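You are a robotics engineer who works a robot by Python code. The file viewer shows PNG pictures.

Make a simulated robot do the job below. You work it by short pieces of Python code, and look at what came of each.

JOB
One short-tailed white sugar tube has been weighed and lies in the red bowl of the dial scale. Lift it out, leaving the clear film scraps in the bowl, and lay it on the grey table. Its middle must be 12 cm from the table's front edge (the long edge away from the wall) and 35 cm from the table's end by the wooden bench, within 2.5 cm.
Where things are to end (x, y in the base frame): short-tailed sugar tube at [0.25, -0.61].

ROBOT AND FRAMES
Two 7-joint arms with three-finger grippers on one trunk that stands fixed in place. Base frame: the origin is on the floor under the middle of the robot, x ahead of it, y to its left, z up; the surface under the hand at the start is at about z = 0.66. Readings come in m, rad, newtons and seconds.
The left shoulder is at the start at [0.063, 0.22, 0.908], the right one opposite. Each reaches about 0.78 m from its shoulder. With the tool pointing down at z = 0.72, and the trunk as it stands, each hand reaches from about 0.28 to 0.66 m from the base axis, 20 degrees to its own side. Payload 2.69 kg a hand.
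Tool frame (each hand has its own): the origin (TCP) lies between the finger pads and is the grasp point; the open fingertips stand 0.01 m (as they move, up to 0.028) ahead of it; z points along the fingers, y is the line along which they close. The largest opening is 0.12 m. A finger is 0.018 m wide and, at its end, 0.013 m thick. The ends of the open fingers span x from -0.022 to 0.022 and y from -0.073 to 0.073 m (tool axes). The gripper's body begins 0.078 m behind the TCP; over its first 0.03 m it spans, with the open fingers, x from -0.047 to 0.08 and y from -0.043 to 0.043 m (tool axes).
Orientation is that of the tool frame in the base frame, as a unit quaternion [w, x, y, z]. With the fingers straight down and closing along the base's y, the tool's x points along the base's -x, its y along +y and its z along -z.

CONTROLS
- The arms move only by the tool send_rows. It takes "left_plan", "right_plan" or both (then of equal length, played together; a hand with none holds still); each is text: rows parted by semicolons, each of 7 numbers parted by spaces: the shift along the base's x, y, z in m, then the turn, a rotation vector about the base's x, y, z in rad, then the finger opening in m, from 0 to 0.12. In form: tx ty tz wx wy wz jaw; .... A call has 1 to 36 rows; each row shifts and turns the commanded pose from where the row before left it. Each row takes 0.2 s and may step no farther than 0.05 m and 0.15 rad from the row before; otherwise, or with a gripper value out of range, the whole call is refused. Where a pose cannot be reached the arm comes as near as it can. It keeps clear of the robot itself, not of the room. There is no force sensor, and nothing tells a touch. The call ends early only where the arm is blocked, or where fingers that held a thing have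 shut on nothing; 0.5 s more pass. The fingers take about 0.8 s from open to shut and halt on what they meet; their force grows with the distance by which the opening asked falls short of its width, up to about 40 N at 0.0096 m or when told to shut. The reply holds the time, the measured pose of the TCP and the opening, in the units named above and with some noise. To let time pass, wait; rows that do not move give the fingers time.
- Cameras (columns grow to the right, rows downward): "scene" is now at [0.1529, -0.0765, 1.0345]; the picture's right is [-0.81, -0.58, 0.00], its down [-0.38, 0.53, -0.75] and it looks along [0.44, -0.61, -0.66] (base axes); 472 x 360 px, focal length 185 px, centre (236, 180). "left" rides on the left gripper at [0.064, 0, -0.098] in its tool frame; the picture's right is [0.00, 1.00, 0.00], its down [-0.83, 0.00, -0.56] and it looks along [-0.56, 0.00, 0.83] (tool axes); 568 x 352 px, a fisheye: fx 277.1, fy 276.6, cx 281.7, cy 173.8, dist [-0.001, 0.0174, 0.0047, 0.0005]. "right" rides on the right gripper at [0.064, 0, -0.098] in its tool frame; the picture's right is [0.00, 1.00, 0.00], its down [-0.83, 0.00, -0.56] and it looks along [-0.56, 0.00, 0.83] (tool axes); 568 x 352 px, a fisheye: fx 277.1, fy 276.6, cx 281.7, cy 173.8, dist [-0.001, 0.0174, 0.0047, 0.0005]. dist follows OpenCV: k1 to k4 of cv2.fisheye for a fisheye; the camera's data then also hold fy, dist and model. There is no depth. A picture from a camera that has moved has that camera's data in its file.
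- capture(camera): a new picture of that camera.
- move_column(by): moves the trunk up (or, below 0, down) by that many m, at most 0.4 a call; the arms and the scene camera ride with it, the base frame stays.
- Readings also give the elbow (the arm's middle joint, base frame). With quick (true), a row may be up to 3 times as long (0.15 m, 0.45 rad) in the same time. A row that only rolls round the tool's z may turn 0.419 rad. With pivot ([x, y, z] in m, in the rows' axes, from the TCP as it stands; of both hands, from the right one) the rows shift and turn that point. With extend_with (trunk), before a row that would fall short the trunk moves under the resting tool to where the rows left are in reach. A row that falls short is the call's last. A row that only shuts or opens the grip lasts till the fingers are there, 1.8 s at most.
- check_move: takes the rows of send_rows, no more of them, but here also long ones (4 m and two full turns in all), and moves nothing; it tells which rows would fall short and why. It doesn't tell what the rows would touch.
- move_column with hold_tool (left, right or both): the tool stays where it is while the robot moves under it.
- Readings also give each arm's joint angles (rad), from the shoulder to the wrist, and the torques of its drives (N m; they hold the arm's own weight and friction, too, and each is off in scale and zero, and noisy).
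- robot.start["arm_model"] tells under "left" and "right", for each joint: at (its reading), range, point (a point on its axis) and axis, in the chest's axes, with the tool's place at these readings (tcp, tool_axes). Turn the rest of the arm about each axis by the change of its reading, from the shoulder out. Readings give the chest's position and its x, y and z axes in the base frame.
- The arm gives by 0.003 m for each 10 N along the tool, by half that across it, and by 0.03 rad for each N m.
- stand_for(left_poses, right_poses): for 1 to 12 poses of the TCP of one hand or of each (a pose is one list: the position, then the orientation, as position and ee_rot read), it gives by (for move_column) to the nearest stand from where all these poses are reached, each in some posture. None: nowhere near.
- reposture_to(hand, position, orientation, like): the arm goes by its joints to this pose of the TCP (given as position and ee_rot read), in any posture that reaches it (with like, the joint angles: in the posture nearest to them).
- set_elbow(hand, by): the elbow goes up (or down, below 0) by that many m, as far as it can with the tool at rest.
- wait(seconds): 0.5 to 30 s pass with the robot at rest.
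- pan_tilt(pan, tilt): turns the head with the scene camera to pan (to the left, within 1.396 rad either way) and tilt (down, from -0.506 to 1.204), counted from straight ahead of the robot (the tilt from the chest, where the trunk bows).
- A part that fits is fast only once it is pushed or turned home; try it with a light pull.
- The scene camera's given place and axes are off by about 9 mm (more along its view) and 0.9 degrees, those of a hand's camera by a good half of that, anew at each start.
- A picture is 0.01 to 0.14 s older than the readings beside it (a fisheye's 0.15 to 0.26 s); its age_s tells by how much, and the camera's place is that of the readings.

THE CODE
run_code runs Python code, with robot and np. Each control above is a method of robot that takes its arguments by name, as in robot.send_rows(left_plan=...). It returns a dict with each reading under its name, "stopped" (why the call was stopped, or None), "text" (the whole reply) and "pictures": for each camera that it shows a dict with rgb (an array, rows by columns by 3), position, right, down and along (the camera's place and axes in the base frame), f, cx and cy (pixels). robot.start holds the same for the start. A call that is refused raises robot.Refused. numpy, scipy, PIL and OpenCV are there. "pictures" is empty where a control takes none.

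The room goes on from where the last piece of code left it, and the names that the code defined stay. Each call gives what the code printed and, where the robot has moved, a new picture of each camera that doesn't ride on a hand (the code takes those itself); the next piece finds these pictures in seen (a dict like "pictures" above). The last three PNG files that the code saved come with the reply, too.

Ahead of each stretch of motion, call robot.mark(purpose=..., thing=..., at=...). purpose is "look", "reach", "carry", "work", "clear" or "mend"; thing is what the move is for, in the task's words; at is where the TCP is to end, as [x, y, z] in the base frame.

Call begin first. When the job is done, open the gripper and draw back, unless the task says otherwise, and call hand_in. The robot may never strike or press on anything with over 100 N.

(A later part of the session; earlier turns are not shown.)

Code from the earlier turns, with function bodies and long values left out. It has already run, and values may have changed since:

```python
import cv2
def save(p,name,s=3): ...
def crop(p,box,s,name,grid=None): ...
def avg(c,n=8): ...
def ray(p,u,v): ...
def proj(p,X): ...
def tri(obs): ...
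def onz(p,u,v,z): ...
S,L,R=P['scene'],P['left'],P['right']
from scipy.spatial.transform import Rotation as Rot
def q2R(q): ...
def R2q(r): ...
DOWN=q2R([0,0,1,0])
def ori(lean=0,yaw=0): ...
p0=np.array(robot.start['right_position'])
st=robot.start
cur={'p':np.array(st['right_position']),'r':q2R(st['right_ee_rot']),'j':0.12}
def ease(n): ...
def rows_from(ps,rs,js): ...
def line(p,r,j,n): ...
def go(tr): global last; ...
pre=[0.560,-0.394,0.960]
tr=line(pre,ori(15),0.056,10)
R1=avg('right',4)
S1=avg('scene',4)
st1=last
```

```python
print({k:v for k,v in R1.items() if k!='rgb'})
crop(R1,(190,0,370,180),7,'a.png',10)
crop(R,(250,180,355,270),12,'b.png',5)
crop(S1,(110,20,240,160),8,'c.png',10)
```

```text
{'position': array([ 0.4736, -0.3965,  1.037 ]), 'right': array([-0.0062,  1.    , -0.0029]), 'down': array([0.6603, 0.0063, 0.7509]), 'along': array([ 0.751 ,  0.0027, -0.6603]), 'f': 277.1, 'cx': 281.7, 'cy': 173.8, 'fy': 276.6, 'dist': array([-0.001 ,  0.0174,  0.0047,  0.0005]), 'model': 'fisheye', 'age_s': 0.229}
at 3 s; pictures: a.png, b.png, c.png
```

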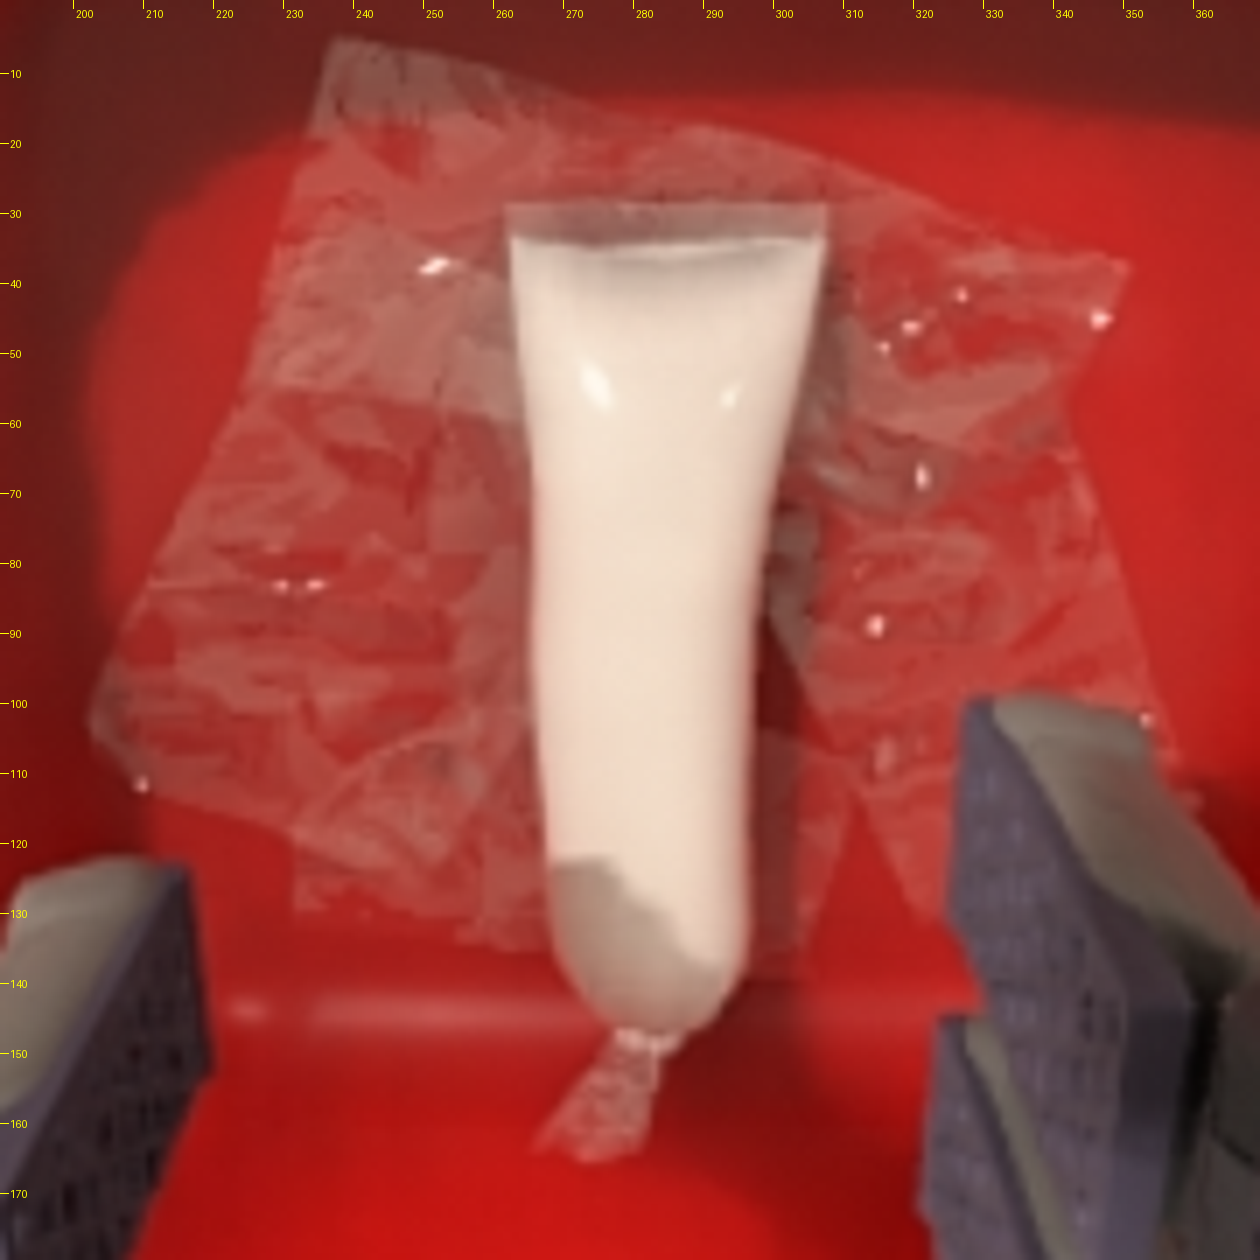

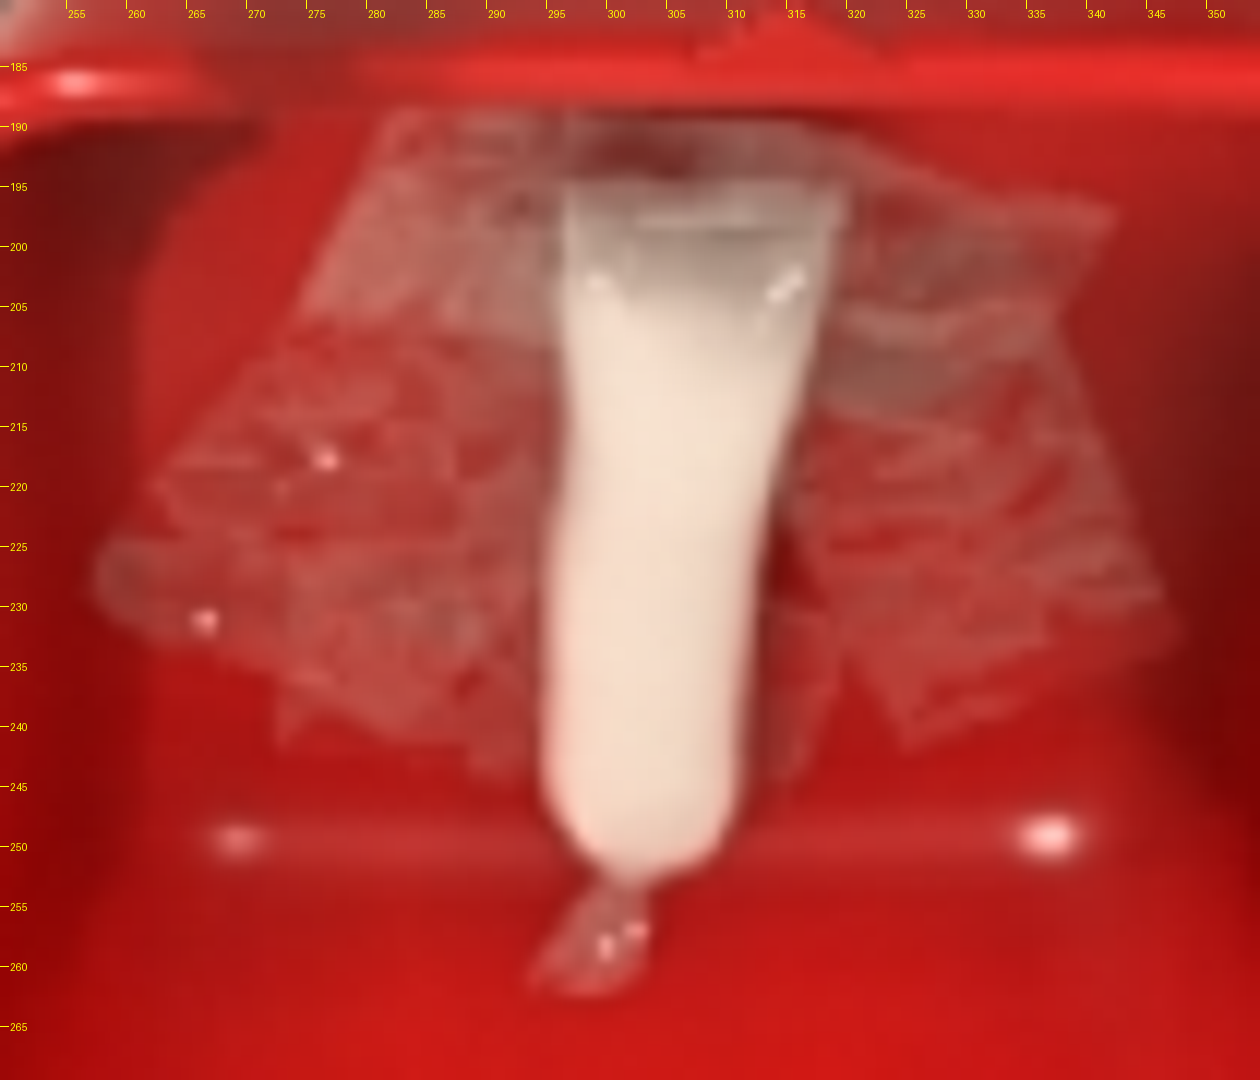

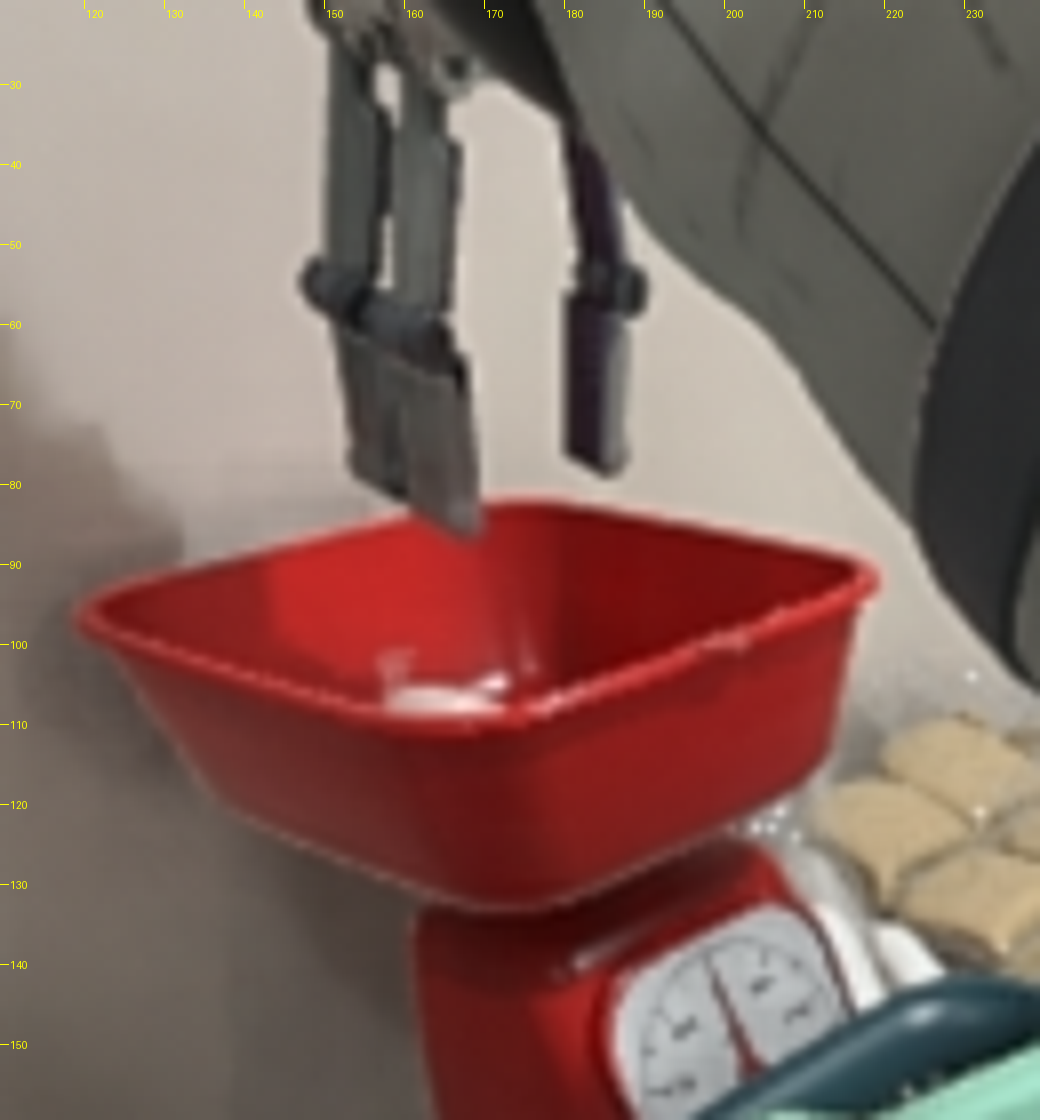

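```python
M={'seal L':[(R,296.4,194.5),(R1,261.7,28.5)],
'seal R':[(R,320.3,194.8),(R1,307.8,28.8)],
'seal mid':[(R,307.5,197.8),(R1,285,35.3)],
'knot':[(R,301.7,252.8),(R1,281.5,148.5)],
'tail L':[(R,293,261.5),(R1,265.5,163.7)],
'film A':[(R,342.5,196.8),(R1,351.2,37)],
'film B':[(R,257.2,228.5),(R1,202,102.5)],
'film C':[(R,272.6,241.8),(R1,231.6,129.5)],
'film D':[(R,274.3,205.5),(R1,225,54.5)],
'film E':[(R,320,233.5),(R1,312,111.5)],
'film F':[(R,337.5,206),(R1,342,57)],
'film G':[(R,348.3,233),(R1,361.5,114)],
'film H':[(R,315.5,244.5),(R1,303.7,135)],
}
for k,o in M.items(): print(k,*tri(o))
def totool(X,st): return q2R(st['right_ee_rot']).inv().apply(np.array(X)-np.array(st['right_position']))
def on_tool_y(p,st,u,v,y):
    o,d=ray(p,u,v); r=q2R(st['right_ee_rot']).inv(); o=totool(o,st); d=r.apply(d); return (o+d*(y-o[1])/d[1]).round(4)
print('cam in tool',totool(R1['position'],st1),totool(R['position'],robot.start))
print('single',[on_tool_y(R1,st1,u,v,-0.0282) for u,v in [(216.5,124),(220,152.5)]])
print('pair',[on_tool_y(R1,st1,u,v,0.0282) for u,v in [(327.5,100),(325,130),(323.5,145),(321,173)]])
crop(R,(50,100,200,250),7,'a.png',10)
crop(R,(360,100,510,270),7,'b.png',10)
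crop(R1,(150,80,400,250),5,'c.png',10)
```

```text
seal L [ 0.5439 -0.41    0.8258] [array([-1.4,  0.5]), array([ 2.6, -0.9])]
seal R [ 0.5446 -0.375   0.8247] [array([-1.1,  0.1]), array([ 2. , -0.2])]
seal mid [ 0.5508 -0.3928  0.824 ] [array([-0.9,  0.2]), array([ 1.6, -0.4])]
knot [ 0.6702 -0.3949  0.8283] [array([-0.7,  0.4]), array([ 1.1, -0.7])]
tail L [ 0.6736 -0.4105  0.8458] [array([-0.9,  0.9]), array([ 1.5, -1.5])]
film A [ 0.5509 -0.3399  0.8212] [array([-0.4, -0. ]), array([0.8, 0.1])]
film B [ 0.6108 -0.468   0.8288] [array([-0.7,  0.7]), array([ 1.1, -1.1])]
film C [ 0.6472 -0.4447  0.8242] [array([-0.8,  0.8]), array([ 1.3, -1.3])]
film D [ 0.5657 -0.4413  0.825 ] [array([-1.1,  0.7]), array([ 2. , -1.2])]
film E [ 0.6279 -0.3665  0.8218] [array([-0.5,  0.1]), array([ 0.9, -0.1])]
film F [ 0.5711 -0.3445  0.8185] [array([-0.5, -0. ]), array([0.9, 0.1])]
film G [ 0.6313 -0.3169  0.8187] [array([-0.1, -0. ]), array([0.1, 0.1])]
film H [ 0.6619 -0.3713  0.8165] [array([-1. ,  0.3]), array([ 1.6, -0.5])]
cam in tool [ 0.06450414 -0.00264697 -0.09754066] [ 0.06390674 -0.00077199 -0.09752801]
single [array([ 0.0218, -0.0282,  0.001 ]), array([ 0.0087, -0.0282,  0.0013])]
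pair [array([0.0055, 0.0282, 0.0801]), array([-0.0172,  0.0282,  0.0804]), array([-0.0298,  0.0282,  0.0812]), array([-0.0541,  0.0282,  0.0805])]
at 3 s; pictures: a.png, b.png, c.png
```

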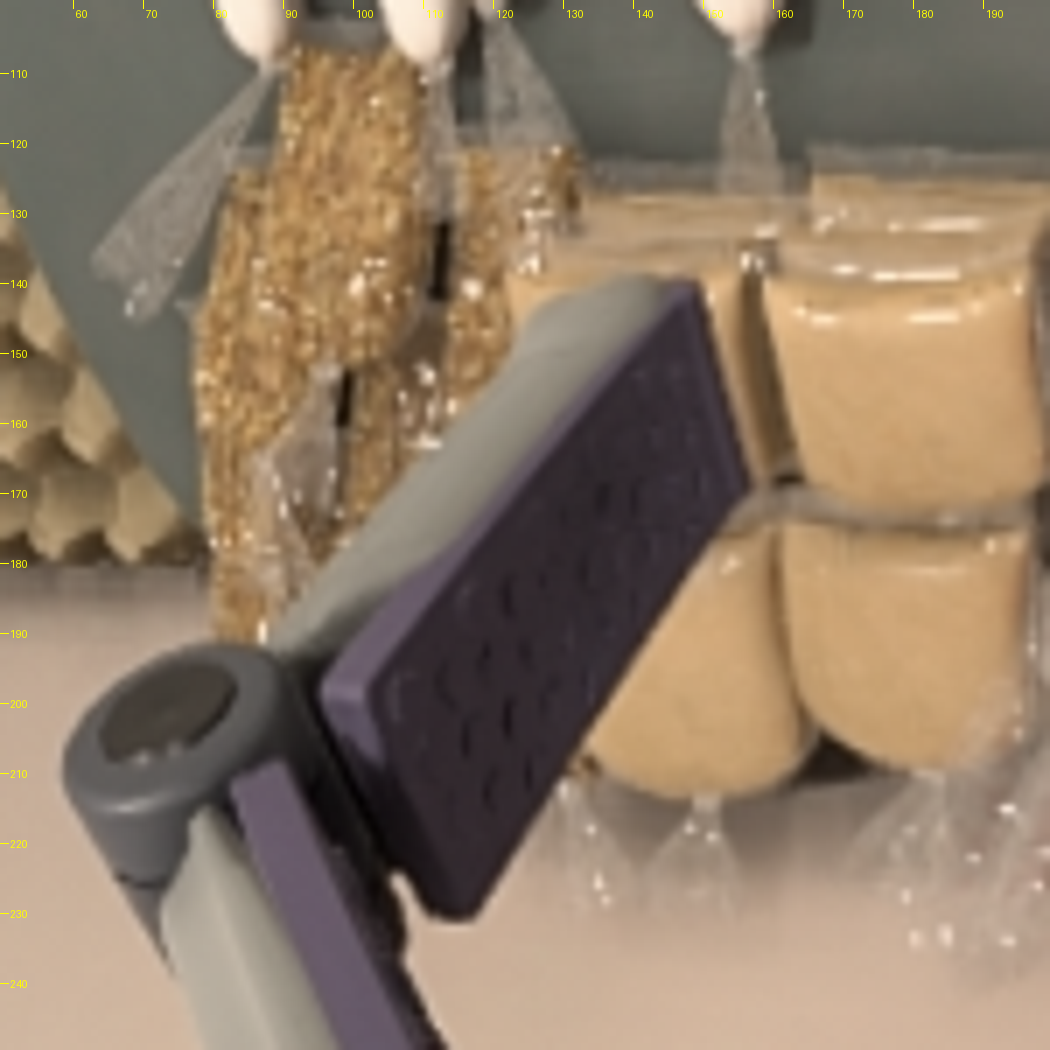

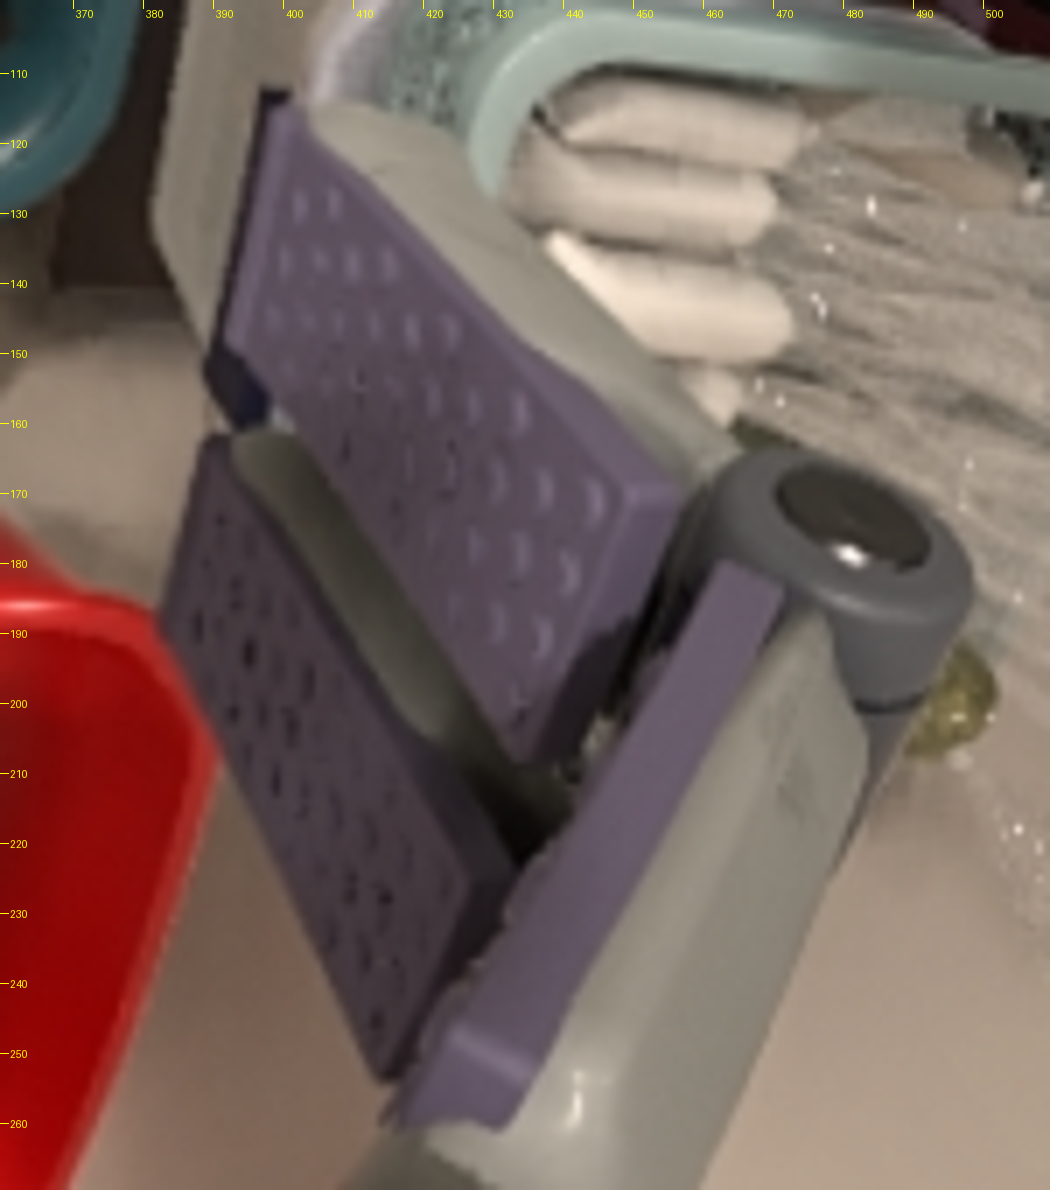

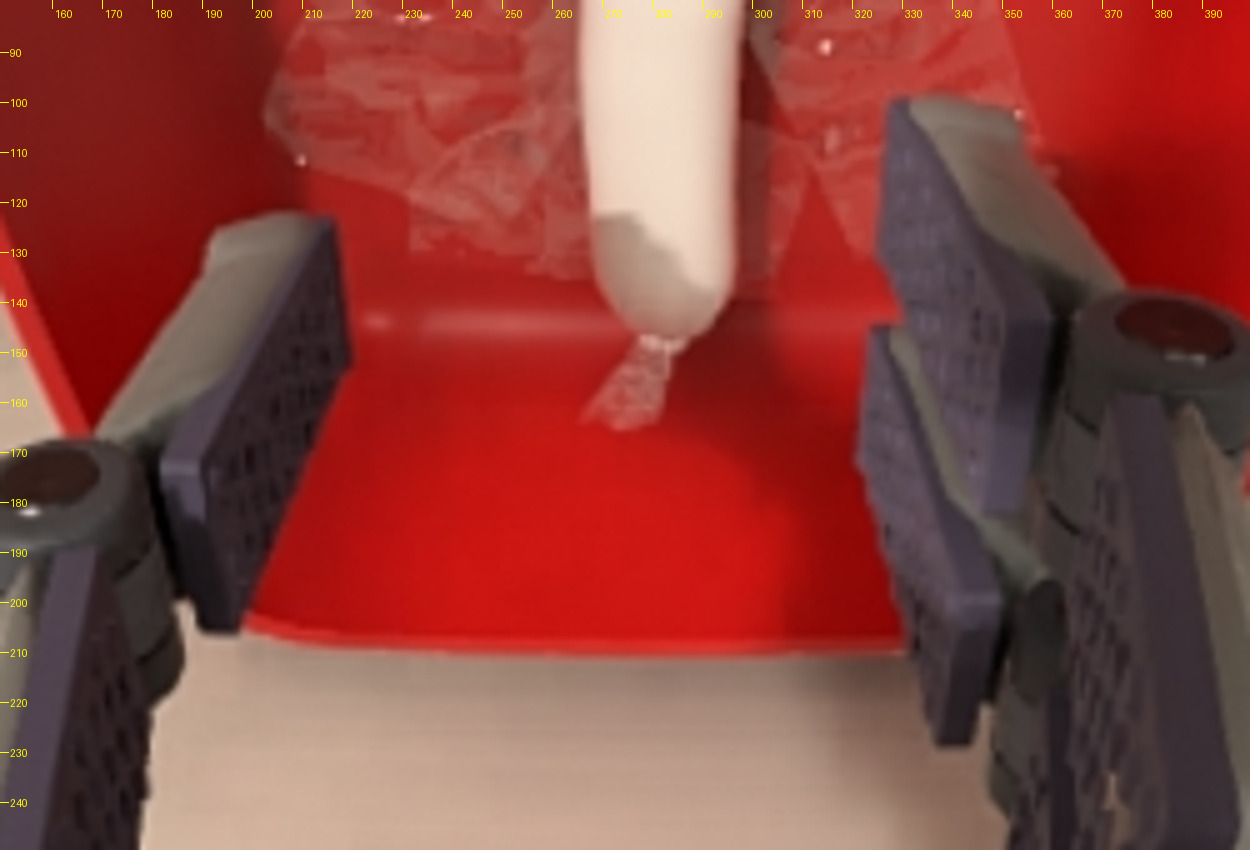

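```python
for i in range(5):
    r=robot.capture(camera='right'); print(r.get('right_position'),r.get('right_ee_rot'),r['pictures']['right']['position'],r['pictures']['right']['along'])
crop(L,(100,120,200,220),9,'a.png',10)
crop(L,(370,110,490,290),6,'b.png',10)
crop(R1,(0,0,160,150),7,'c.png',10)
```

```text
None None [ 0.4736 -0.3965  1.037 ] [ 0.751   0.0027 -0.6603]
None None [ 0.4736 -0.3965  1.037 ] [ 0.751   0.0027 -0.6603]
None None [ 0.4736 -0.3965  1.037 ] [ 0.751   0.0027 -0.6603]
None None [ 0.4736 -0.3965  1.037 ] [ 0.751   0.0027 -0.6603]
None None [ 0.4736 -0.3965  1.037 ] [ 0.751   0.0027 -0.6603]
at 3 s; pictures: a.png, b.png, c.png
```

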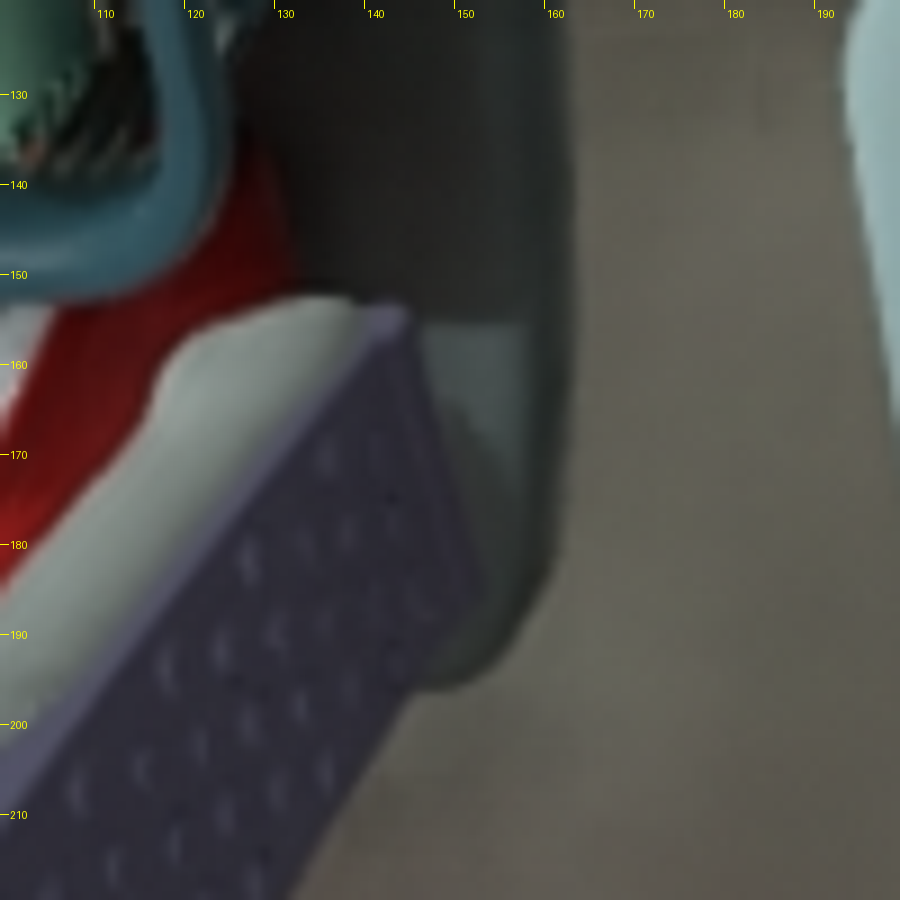

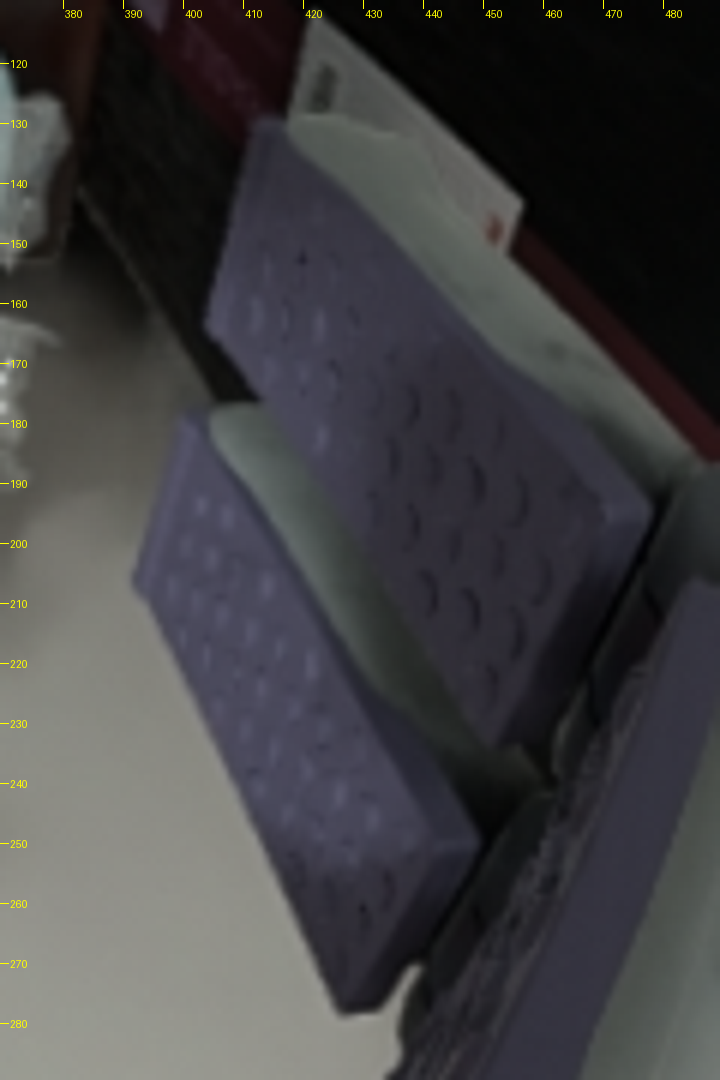

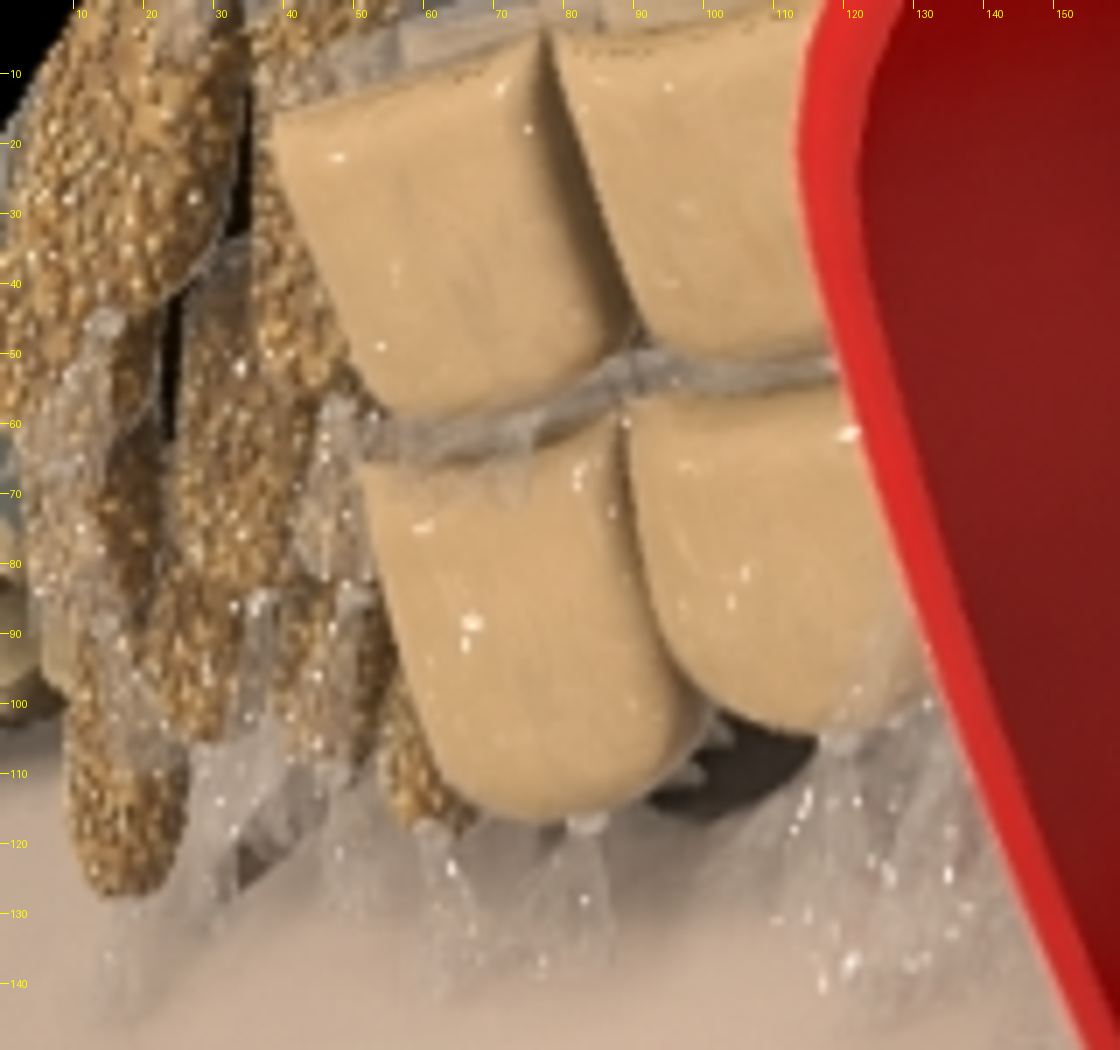

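```python
from scipy.optimize import least_squares
a_=np.arctan2(0.5564,0.831)
CT=np.array([[0,1,0],[-np.cos(a_),0,-np.sin(a_)],[-np.sin(a_),0,np.cos(a_)]]).T; CP=np.array([0.064,0,-0.098])
def camR(p): return Rot.from_matrix(np.stack([p['right'],p['down'],p['along']],1))
def tool_from_cam(p):
    r=camR(p)*Rot.from_matrix(CT).inv(); return p['position']-r.apply(CP),r
for p,s,h in [(R,robot.start,'right'),(robot.start['pictures'].get('right',R),robot.start,'right'),(R1,st1,'right'),(L,robot.start,'left')]:
    t,r=tool_from_cam(p); print(t.round(4),s[h+'_position'],(r*q2R(s[h+'_ee_rot']).inv()).as_rotvec().round(4))
def toolpose(p,s,h):
    t,r=tool_from_cam(p); r2=q2R(s[h+'_ee_rot'])
    return (t+np.array(s[h+'_position']))/2, Rot.from_rotvec((r*r2.inv()).as_rotvec()/2)*r2
V={'R':dict(p=R,cam='r',T=toolpose(R,robot.start,'right'),j=0.12),'R1':dict(p=R1,cam='r',T=toolpose(R1,st1,'right'),j=0.0564),
   'L':dict(p=L,cam='l',T=toolpose(L,robot.start,'left'),j=0.12),'S':dict(p=S,cam='s')}
FING={'R':[(149,140.5),(156.8,169.5),(101.5,198.5),(117,230.5),(398,115.5),(391.3,148.5),(449,169),(433,208.5),(388.3,162),(381.8,189),(426.5,225.5),(413.5,254)],
'R1':[(216.5,124),(220,152.5),(189.5,173),(197,206),(327.5,100),(325,130),(350,143.5),(346.5,182),(323.5,145),(321,173),(340,200),(337,228.5)],
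'L':[(145,154),(153,186),(93,222.5),(111,254),(411.5,129.5),(403.5,164),(469,194),(451,234),(400,178),(391.7,206.5),(441,250),(426,278.5)]}
OBS={k:[('R',*o[0][1:]),('R1',*o[1][1:])] for k,o in M.items()}
OBS['knot'].append(('S',158.7,105)); OBS['seal L'].append(('L',62,207))
OBS.update({'spout':[('R',314.5,180),('L',29,196)],'needle':[('R',298,161),('L',75,177),('S',198.5,140)],
't4a':[('R',149.5,37),('L',8,82),('S',287.5,154.5)],'t4b':[('R',166.5,37),('L',17,82),('S',282.5,158.5)],'t4k':[('R',155.7,106),('L',21.5,133.5),('S',257,142.5)],
'fan':[('R',340,78),('L',86,108),('S',218.5,172)],'t1a':[('R',72,55),('S',304,135.5)],
'bagknot1':[('R',150.5,214),('R1',83.3,117.3)],'bagknot2':[('R',182.5,210.5),('R1',119,105.5)],'bagcorner':[('R',158.5,139.5),('R1',78.5,5),('L',20,160)],'grainknot':[('R',96.5,152.5),('R1',14.7,45.5)]})
def fingerpts(j,zt,g):
    w,c,ln,dy=g; h=j/2+dy; out=[]
    for xc,y in [(0,-h),(c,h),(-c,h)]:
        out+=[(xc+w,y,zt),(xc-w,y,zt),(xc+w,y,zt-ln),(xc-w,y,zt-ln)]
    return np.array(out)
def BA(fs=0.004,verbose=True):
    names=list(OBS); hv=[k for k in V if V[k]['cam']!='s']
    X0=[tri([(V[v]['p'],a,b) for v,a,b in OBS[n]])[0] for n in names]
    x0=np.concatenate([np.zeros(21),[0.009,0.013,0.04,0],np.concatenate([[0]*6+[0.01 if V[k]['j']>0.11 else 0.027] for k in hv]),np.ravel(X0)])
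    def unpack(x):
        m={c:x[7*i:7*i+7] for i,c in enumerate('rls')}; g=x[21:25]; C={};T={};Z={}
        for k,v in V.items():
            p=dict(v['p']); mm=m[v['cam']]
            if v['cam']=='s':
                r=camR(p); pos=p['position']+r.apply(mm[:3]); r=r*Rot.from_rotvec(mm[3:6])
            else:
                e=x[25+7*hv.index(k):][:7]; t=v['T'][0]+e[:3]; rt=Rot.from_rotvec(e[3:6])*v['T'][1]; T[k]=(t,rt); Z[k]=e[6]
                r=rt*Rot.from_matrix(CT); pos=t+rt.apply(CP)+r.apply(mm[:3]); r=r*Rot.from_rotvec(mm[3:6]); p['fy']*=1+mm[6]
            A=r.as_matrix(); p.update(position=pos,right=A[:,0],down=A[:,1],along=A[:,2]); p['f']*=1+mm[6]; C[k]=p
        return m,g,C,T,Z,x[25+7*len(hv):].reshape(-1,3)
    def res(x):
        m,g,C,T,Z,X=unpack(x); r=[]
        for c in 'rls':
            s=1 if c=='s' else 0.6
            r+=list(m[c]/(np.array([.005*s,.005*s,.008*s,.012*s,.012*s,.012*s,fs])))
        r+=list((g-[0.009,0.013,0.04,0])/[0.0005,0.0005,0.01,0.0007])
        for i,k in enumerate(hv):
            e=x[25+7*i:][:7]; r+=list(e[:6]/([0.0008]*3+[0.002]*3)); r.append((e[6]-0.01)/0.0007 if V[k]['j']>0.11 else (e[6]-0.0268)/0.0012)
            if k in FING:
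                F=np.array([f if f else (np.nan,np.nan) for f in FING[k]],float)
                r+=list(np.nan_to_num((proj(C[k],T[k][0]+T[k][1].apply(fingerpts(V[k]['j'],Z[k],g)))-F).ravel()/0.8))
        for n,Xp in zip(names,X):
            for v,a,b in OBS[n]: r+=list((proj(C[v],Xp)[0]-[a,b])/0.6)
        return np.array(r)
    sol=least_squares(res,x0,loss='soft_l1',f_scale=2,x_scale=0.003)
    m,g,C,T,Z,X=unpack(sol.x); cov=np.linalg.inv(sol.jac.T@sol.jac); sd=np.sqrt(np.diag(cov))[25+7*len(hv):].reshape(-1,3)
    if verbose:
        print('rms',np.sqrt(np.mean(sol.fun**2))); print({c:v.round(4) for c,v in m.items()},g.round(4),Z)
        for k in hv: print(k,T[k][0].round(4))
        for n,Xp,s in zip(names,X,sd): print(n,Xp.round(4),s.round(4),[float(np.linalg.norm(proj(C[v],Xp)[0]-[a,b]).round(1)) for v,a,b in OBS[n]])
    return m,g,C,T,Z,dict(zip(names,X))
mnt,geo,C,T,Z,PT=BA()
```

```text
[ 0.3637 -0.4298  1.0373] [0.3636, -0.4292, 1.0378] [-0.0012 -0.0001  0.0044]
[ 0.3637 -0.4298  1.0373] [0.3636, -0.4292, 1.0378] [-0.0012 -0.0001  0.0044]
[ 0.5606 -0.3962  0.9587] [0.5609, -0.3937, 0.9592] [-0.0027 -0.0009  0.0042]
[ 0.3432 -0.0199  1.0353] [0.3421, -0.0193, 1.0346] [ 0.0006  0.0041 -0.0038]
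rms 0.7932715975647949
{'r': array([ 0.0051,  0.0039, -0.0062,  0.0075,  0.0055, -0.0001, -0.0102]), 'l': array([ 0.0026, -0.0027,  0.0011,  0.0182,  0.0063, -0.0049, -0.0025]), 's': array([-0.0001, -0.0016, -0.011 ,  0.0022,  0.0079,  0.0021, -0.0013])} [0.0086 0.0129 0.0477 0.0012] {'R': np.float64(0.010119205660268938), 'R1': np.float64(0.027426286001583623), 'L': np.float64(0.009671014315322286)}
R [ 0.364  -0.4302  1.0379]
R1 [ 0.5599 -0.3945  0.9582]
L [ 0.3431 -0.0195  1.0352]
seal L [ 0.536  -0.403   0.8402] [0.0015 0.0009 0.0023] [0.8, 0.4, 0.4]
seal R [ 0.5359 -0.3689  0.8403] [0.0018 0.001  0.0033] [0.5, 0.2]
seal mid [ 0.542  -0.3859  0.8392] [0.0019 0.0009 0.0033] [0.0, 0.0]
knot [ 0.6448 -0.3883  0.8559] [0.0036 0.0011 0.0036] [0.8, 0.4, 0.3]
tail L [ 0.6605 -0.4032  0.8607] [0.0068 0.0011 0.0062] [0.1, 0.1]
film A [ 0.5412 -0.3347  0.8383] [0.002  0.0012 0.0034] [0.1, 0.1]
film B [ 0.6025 -0.4596  0.8403] [0.003  0.0015 0.0038] [0.5, 0.3]
film C [ 0.6371 -0.4365  0.8371] [0.0042 0.0014 0.0047] [0.2, 0.1]
film D [ 0.5577 -0.4334  0.838 ] [0.0021 0.0011 0.0033] [0.2, 0.1]
film E [ 0.6117 -0.3611  0.8429] [0.0042 0.0013 0.0053] [0.3, 0.2]
film F [ 0.56   -0.3395  0.8366] [0.0024 0.0013 0.0038] [0.0, 0.0]
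film G [ 0.6132 -0.3146  0.842 ] [0.0043 0.0021 0.0053] [0.2, 0.1]
film H [ 0.6422 -0.3662  0.8394] [0.0061 0.0014 0.0067] [0.4, 0.2]
spout [ 0.467  -0.388   0.9018] [0.0015 0.0009 0.0019] [0.3, 0.4]
needle [ 0.512  -0.3983  0.7837] [0.002  0.0013 0.0026] [1.4, 0.7, 0.9]
t4a [ 0.3254 -0.6613  0.6624] [0.0021 0.0034 0.0047] [0.2, 0.2, 0.2]
t4b [ 0.3304 -0.6282  0.6607] [0.0021 0.003  0.0045] [0.4, 0.5, 0.2]
t4k [ 0.4591 -0.6665  0.6685] [0.0026 0.0036 0.0048] [0.1, 0.2, 0.5]
fan [ 0.3896 -0.3402  0.758 ] [0.0015 0.0012 0.0024] [0.1, 0.1, 0.2]
t1a [ 0.3309 -0.8554  0.6578] [0.0027 0.0082 0.0081] [0.1, 0.2]
bagknot1 [ 0.6806 -0.7092  0.7329] [0.0046 0.0046 0.0055] [0.2, 0.1]
bagknot2 [ 0.6655 -0.6282  0.7335] [0.0042 0.0036 0.0053] [0.2, 0.2]
bagcorner [ 0.5095 -0.6515  0.7151] [0.0023 0.0029 0.0039] [0.3, 0.2, 0.2]
grainknot [ 0.5385 -0.8172  0.7063] [0.0032 0.0054 0.0055] [0.2, 0.2]
at 3 s; pictures: none, as the robot has not moved
```

```python
def edges(p,rows,u0,u1):
    out=[]
    for v in rows:
        g=p['rgb'][v,u0:u1,1].astype(float); k=np.argmax(cv2.GaussianBlur(g[None],(0,0),4)[0]); th=150
        a=k
        while a>0 and g[a-1]>th: a-=1
        b=k
        while b<len(g)-2 and g[b+1]>th: b+=1
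        out.append((v,u0+a-(g[a]-th)/(g[a]-g[a-1]),u0+b+(g[b]-th)/(g[b]-g[b+1])))
    return out
for nm,rows,u0,u1 in [('R1',range(40,121,10),250,320),('R',range(208,248,5),285,330)]:
    for v,a,b in edges(C[nm],rows,u0,u1):
        A,B=onz(C[nm],a,v,0.848),onz(C[nm],b,v,0.848); print(nm,v,((A+B)/2).round(4),(B-A)[1].round(4))
print('rim',[onz(C['R'],u,v,0.902) for u,v in [(300,186),(378,245),(300,288),(235,245)]], onz(C['R1'],275,210.5,0.902))
for lean in [5,7,8,9,10,12]:
    r=ori(lean); z=r.apply([0,0,1]); tip=np.array([0.592,-0.388,0.845]); g=tip-0.028*z; mid=g-0.03*z
    sv=dict(cur); t1=line(mid,r,0.05,5); cur.update(p=mid,r=r,j=0.05); t2=line(g,r,0.05,4); cur.update(sv)
    print(lean,g.round(4),robot.check_move(right_plan=rows_from(*[a+b for a,b in zip(t1,t2)]))['text'])
```

```text
R1 40 [ 0.5426 -0.3865  0.848 ] 0.0318
R1 50 [ 0.5508 -0.3869  0.848 ] 0.0303
R1 60 [ 0.5592 -0.3872  0.848 ] 0.0279
R1 70 [ 0.568  -0.3878  0.848 ] 0.0255
R1 80 [ 0.5772 -0.3882  0.848 ] 0.0247
R1 90 [ 0.5866 -0.3889  0.848 ] 0.0245
R1 100 [ 0.5964 -0.3889  0.848 ] 0.0244
R1 110 [ 0.6068 -0.3886  0.848 ] 0.0241
R1 120 [ 0.6176 -0.3882  0.848 ] 0.0239
R 208 [ 0.5536 -0.3872  0.848 ] 0.0292
R 213 [ 0.5632 -0.3869  0.848 ] 0.027
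R 218 [ 0.5732 -0.3876  0.848 ] 0.0251
R 223 [ 0.5834 -0.3885  0.848 ] 0.0246
R 228 [ 0.594  -0.3889  0.848 ] 0.0246
R 233 [ 0.605  -0.3886  0.848 ] 0.0244
R 238 [ 0.6163 -0.3884  0.848 ] 0.0238
R 243 [ 0.6282 -0.388   0.848 ] 0.0241
rim [array([ 0.4753, -0.4033,  0.902 ]), array([ 0.5771, -0.2891,  0.902 ]), array([ 0.6781, -0.3924,  0.902 ]), array([ 0.5736, -0.4844,  0.902 ])] [ 0.6796 -0.3939  0.902 ]
5 [ 0.5896 -0.388   0.8729] right hand would fall short: row 4 (row 4: the arm is stretched; short by 0.011 m and 0.035 rad; another posture of the arm reaches the last pose; with extend_with the robot looks for a place from which the rows are in reach)
7 [ 0.5886 -0.388   0.8728] every row is in reach
8 [ 0.5881 -0.388   0.8727] every row is in reach
9 [ 0.5876 -0.388   0.8727] every row is in reach
10 [ 0.5871 -0.388   0.8726] every row is in reach
12 [ 0.5862 -0.388   0.8724] every row is in reach
at 3 s; pictures: scene
```

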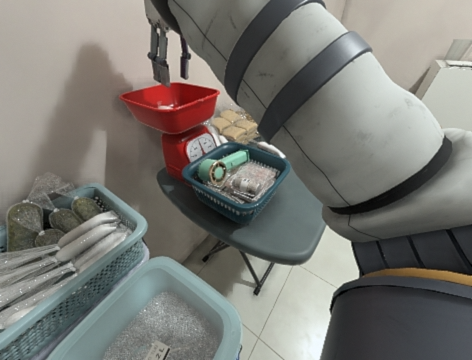

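```python
rG=ori(9); zG=rG.apply([0,0,1]); g=np.array([0.593,-0.388,0.845])-0.028*zG; mid=g-0.024*zG
robot.mark(purpose='reach',thing='short-tailed sugar tube',at=g.round(4).tolist())
go(line(mid,rG,0.044,6))
R2=avg('right',4); S2=avg('scene',4); st2=last
save(R2,'a.png',2); crop(R2,(150,0,400,220),5,'b.png',10); crop(S2,(110,40,240,170),8,'c.png',10)
```

```text
stopped: None
time: 4.3
right_position: [0.5844, -0.3886, 0.8965]
right_ee_rot: [0.079, 0.0, 0.997, -0.001]
right_gripper_width: 0.0445
right_joint angles: [2.592, 0.047, -1.353, 0.555, 1.215, -1.705, -0.595]
right_joint torques: [15.43, -1.92, -3.25, -2.93, 0.15, 0.22, -0.05]
right_elbow: [0.3214, -0.2586, 1.0283]
right joints allow a turn about the tool's z of: [3.491, -2.443]
trunk travel left (down, up): [-0.28, 0.158]
chest position: [0.0465, -0.0004, 0.9203]
chest axes: [[0.8472, 0.0, -0.5312], [0.0, 1.0, 0.0], [0.5312, 0.0, 0.8472]]
head pan, tilt: [-0.951, 0.716]
at 4 s; pictures: scene, a.png, b.png, c.png
```

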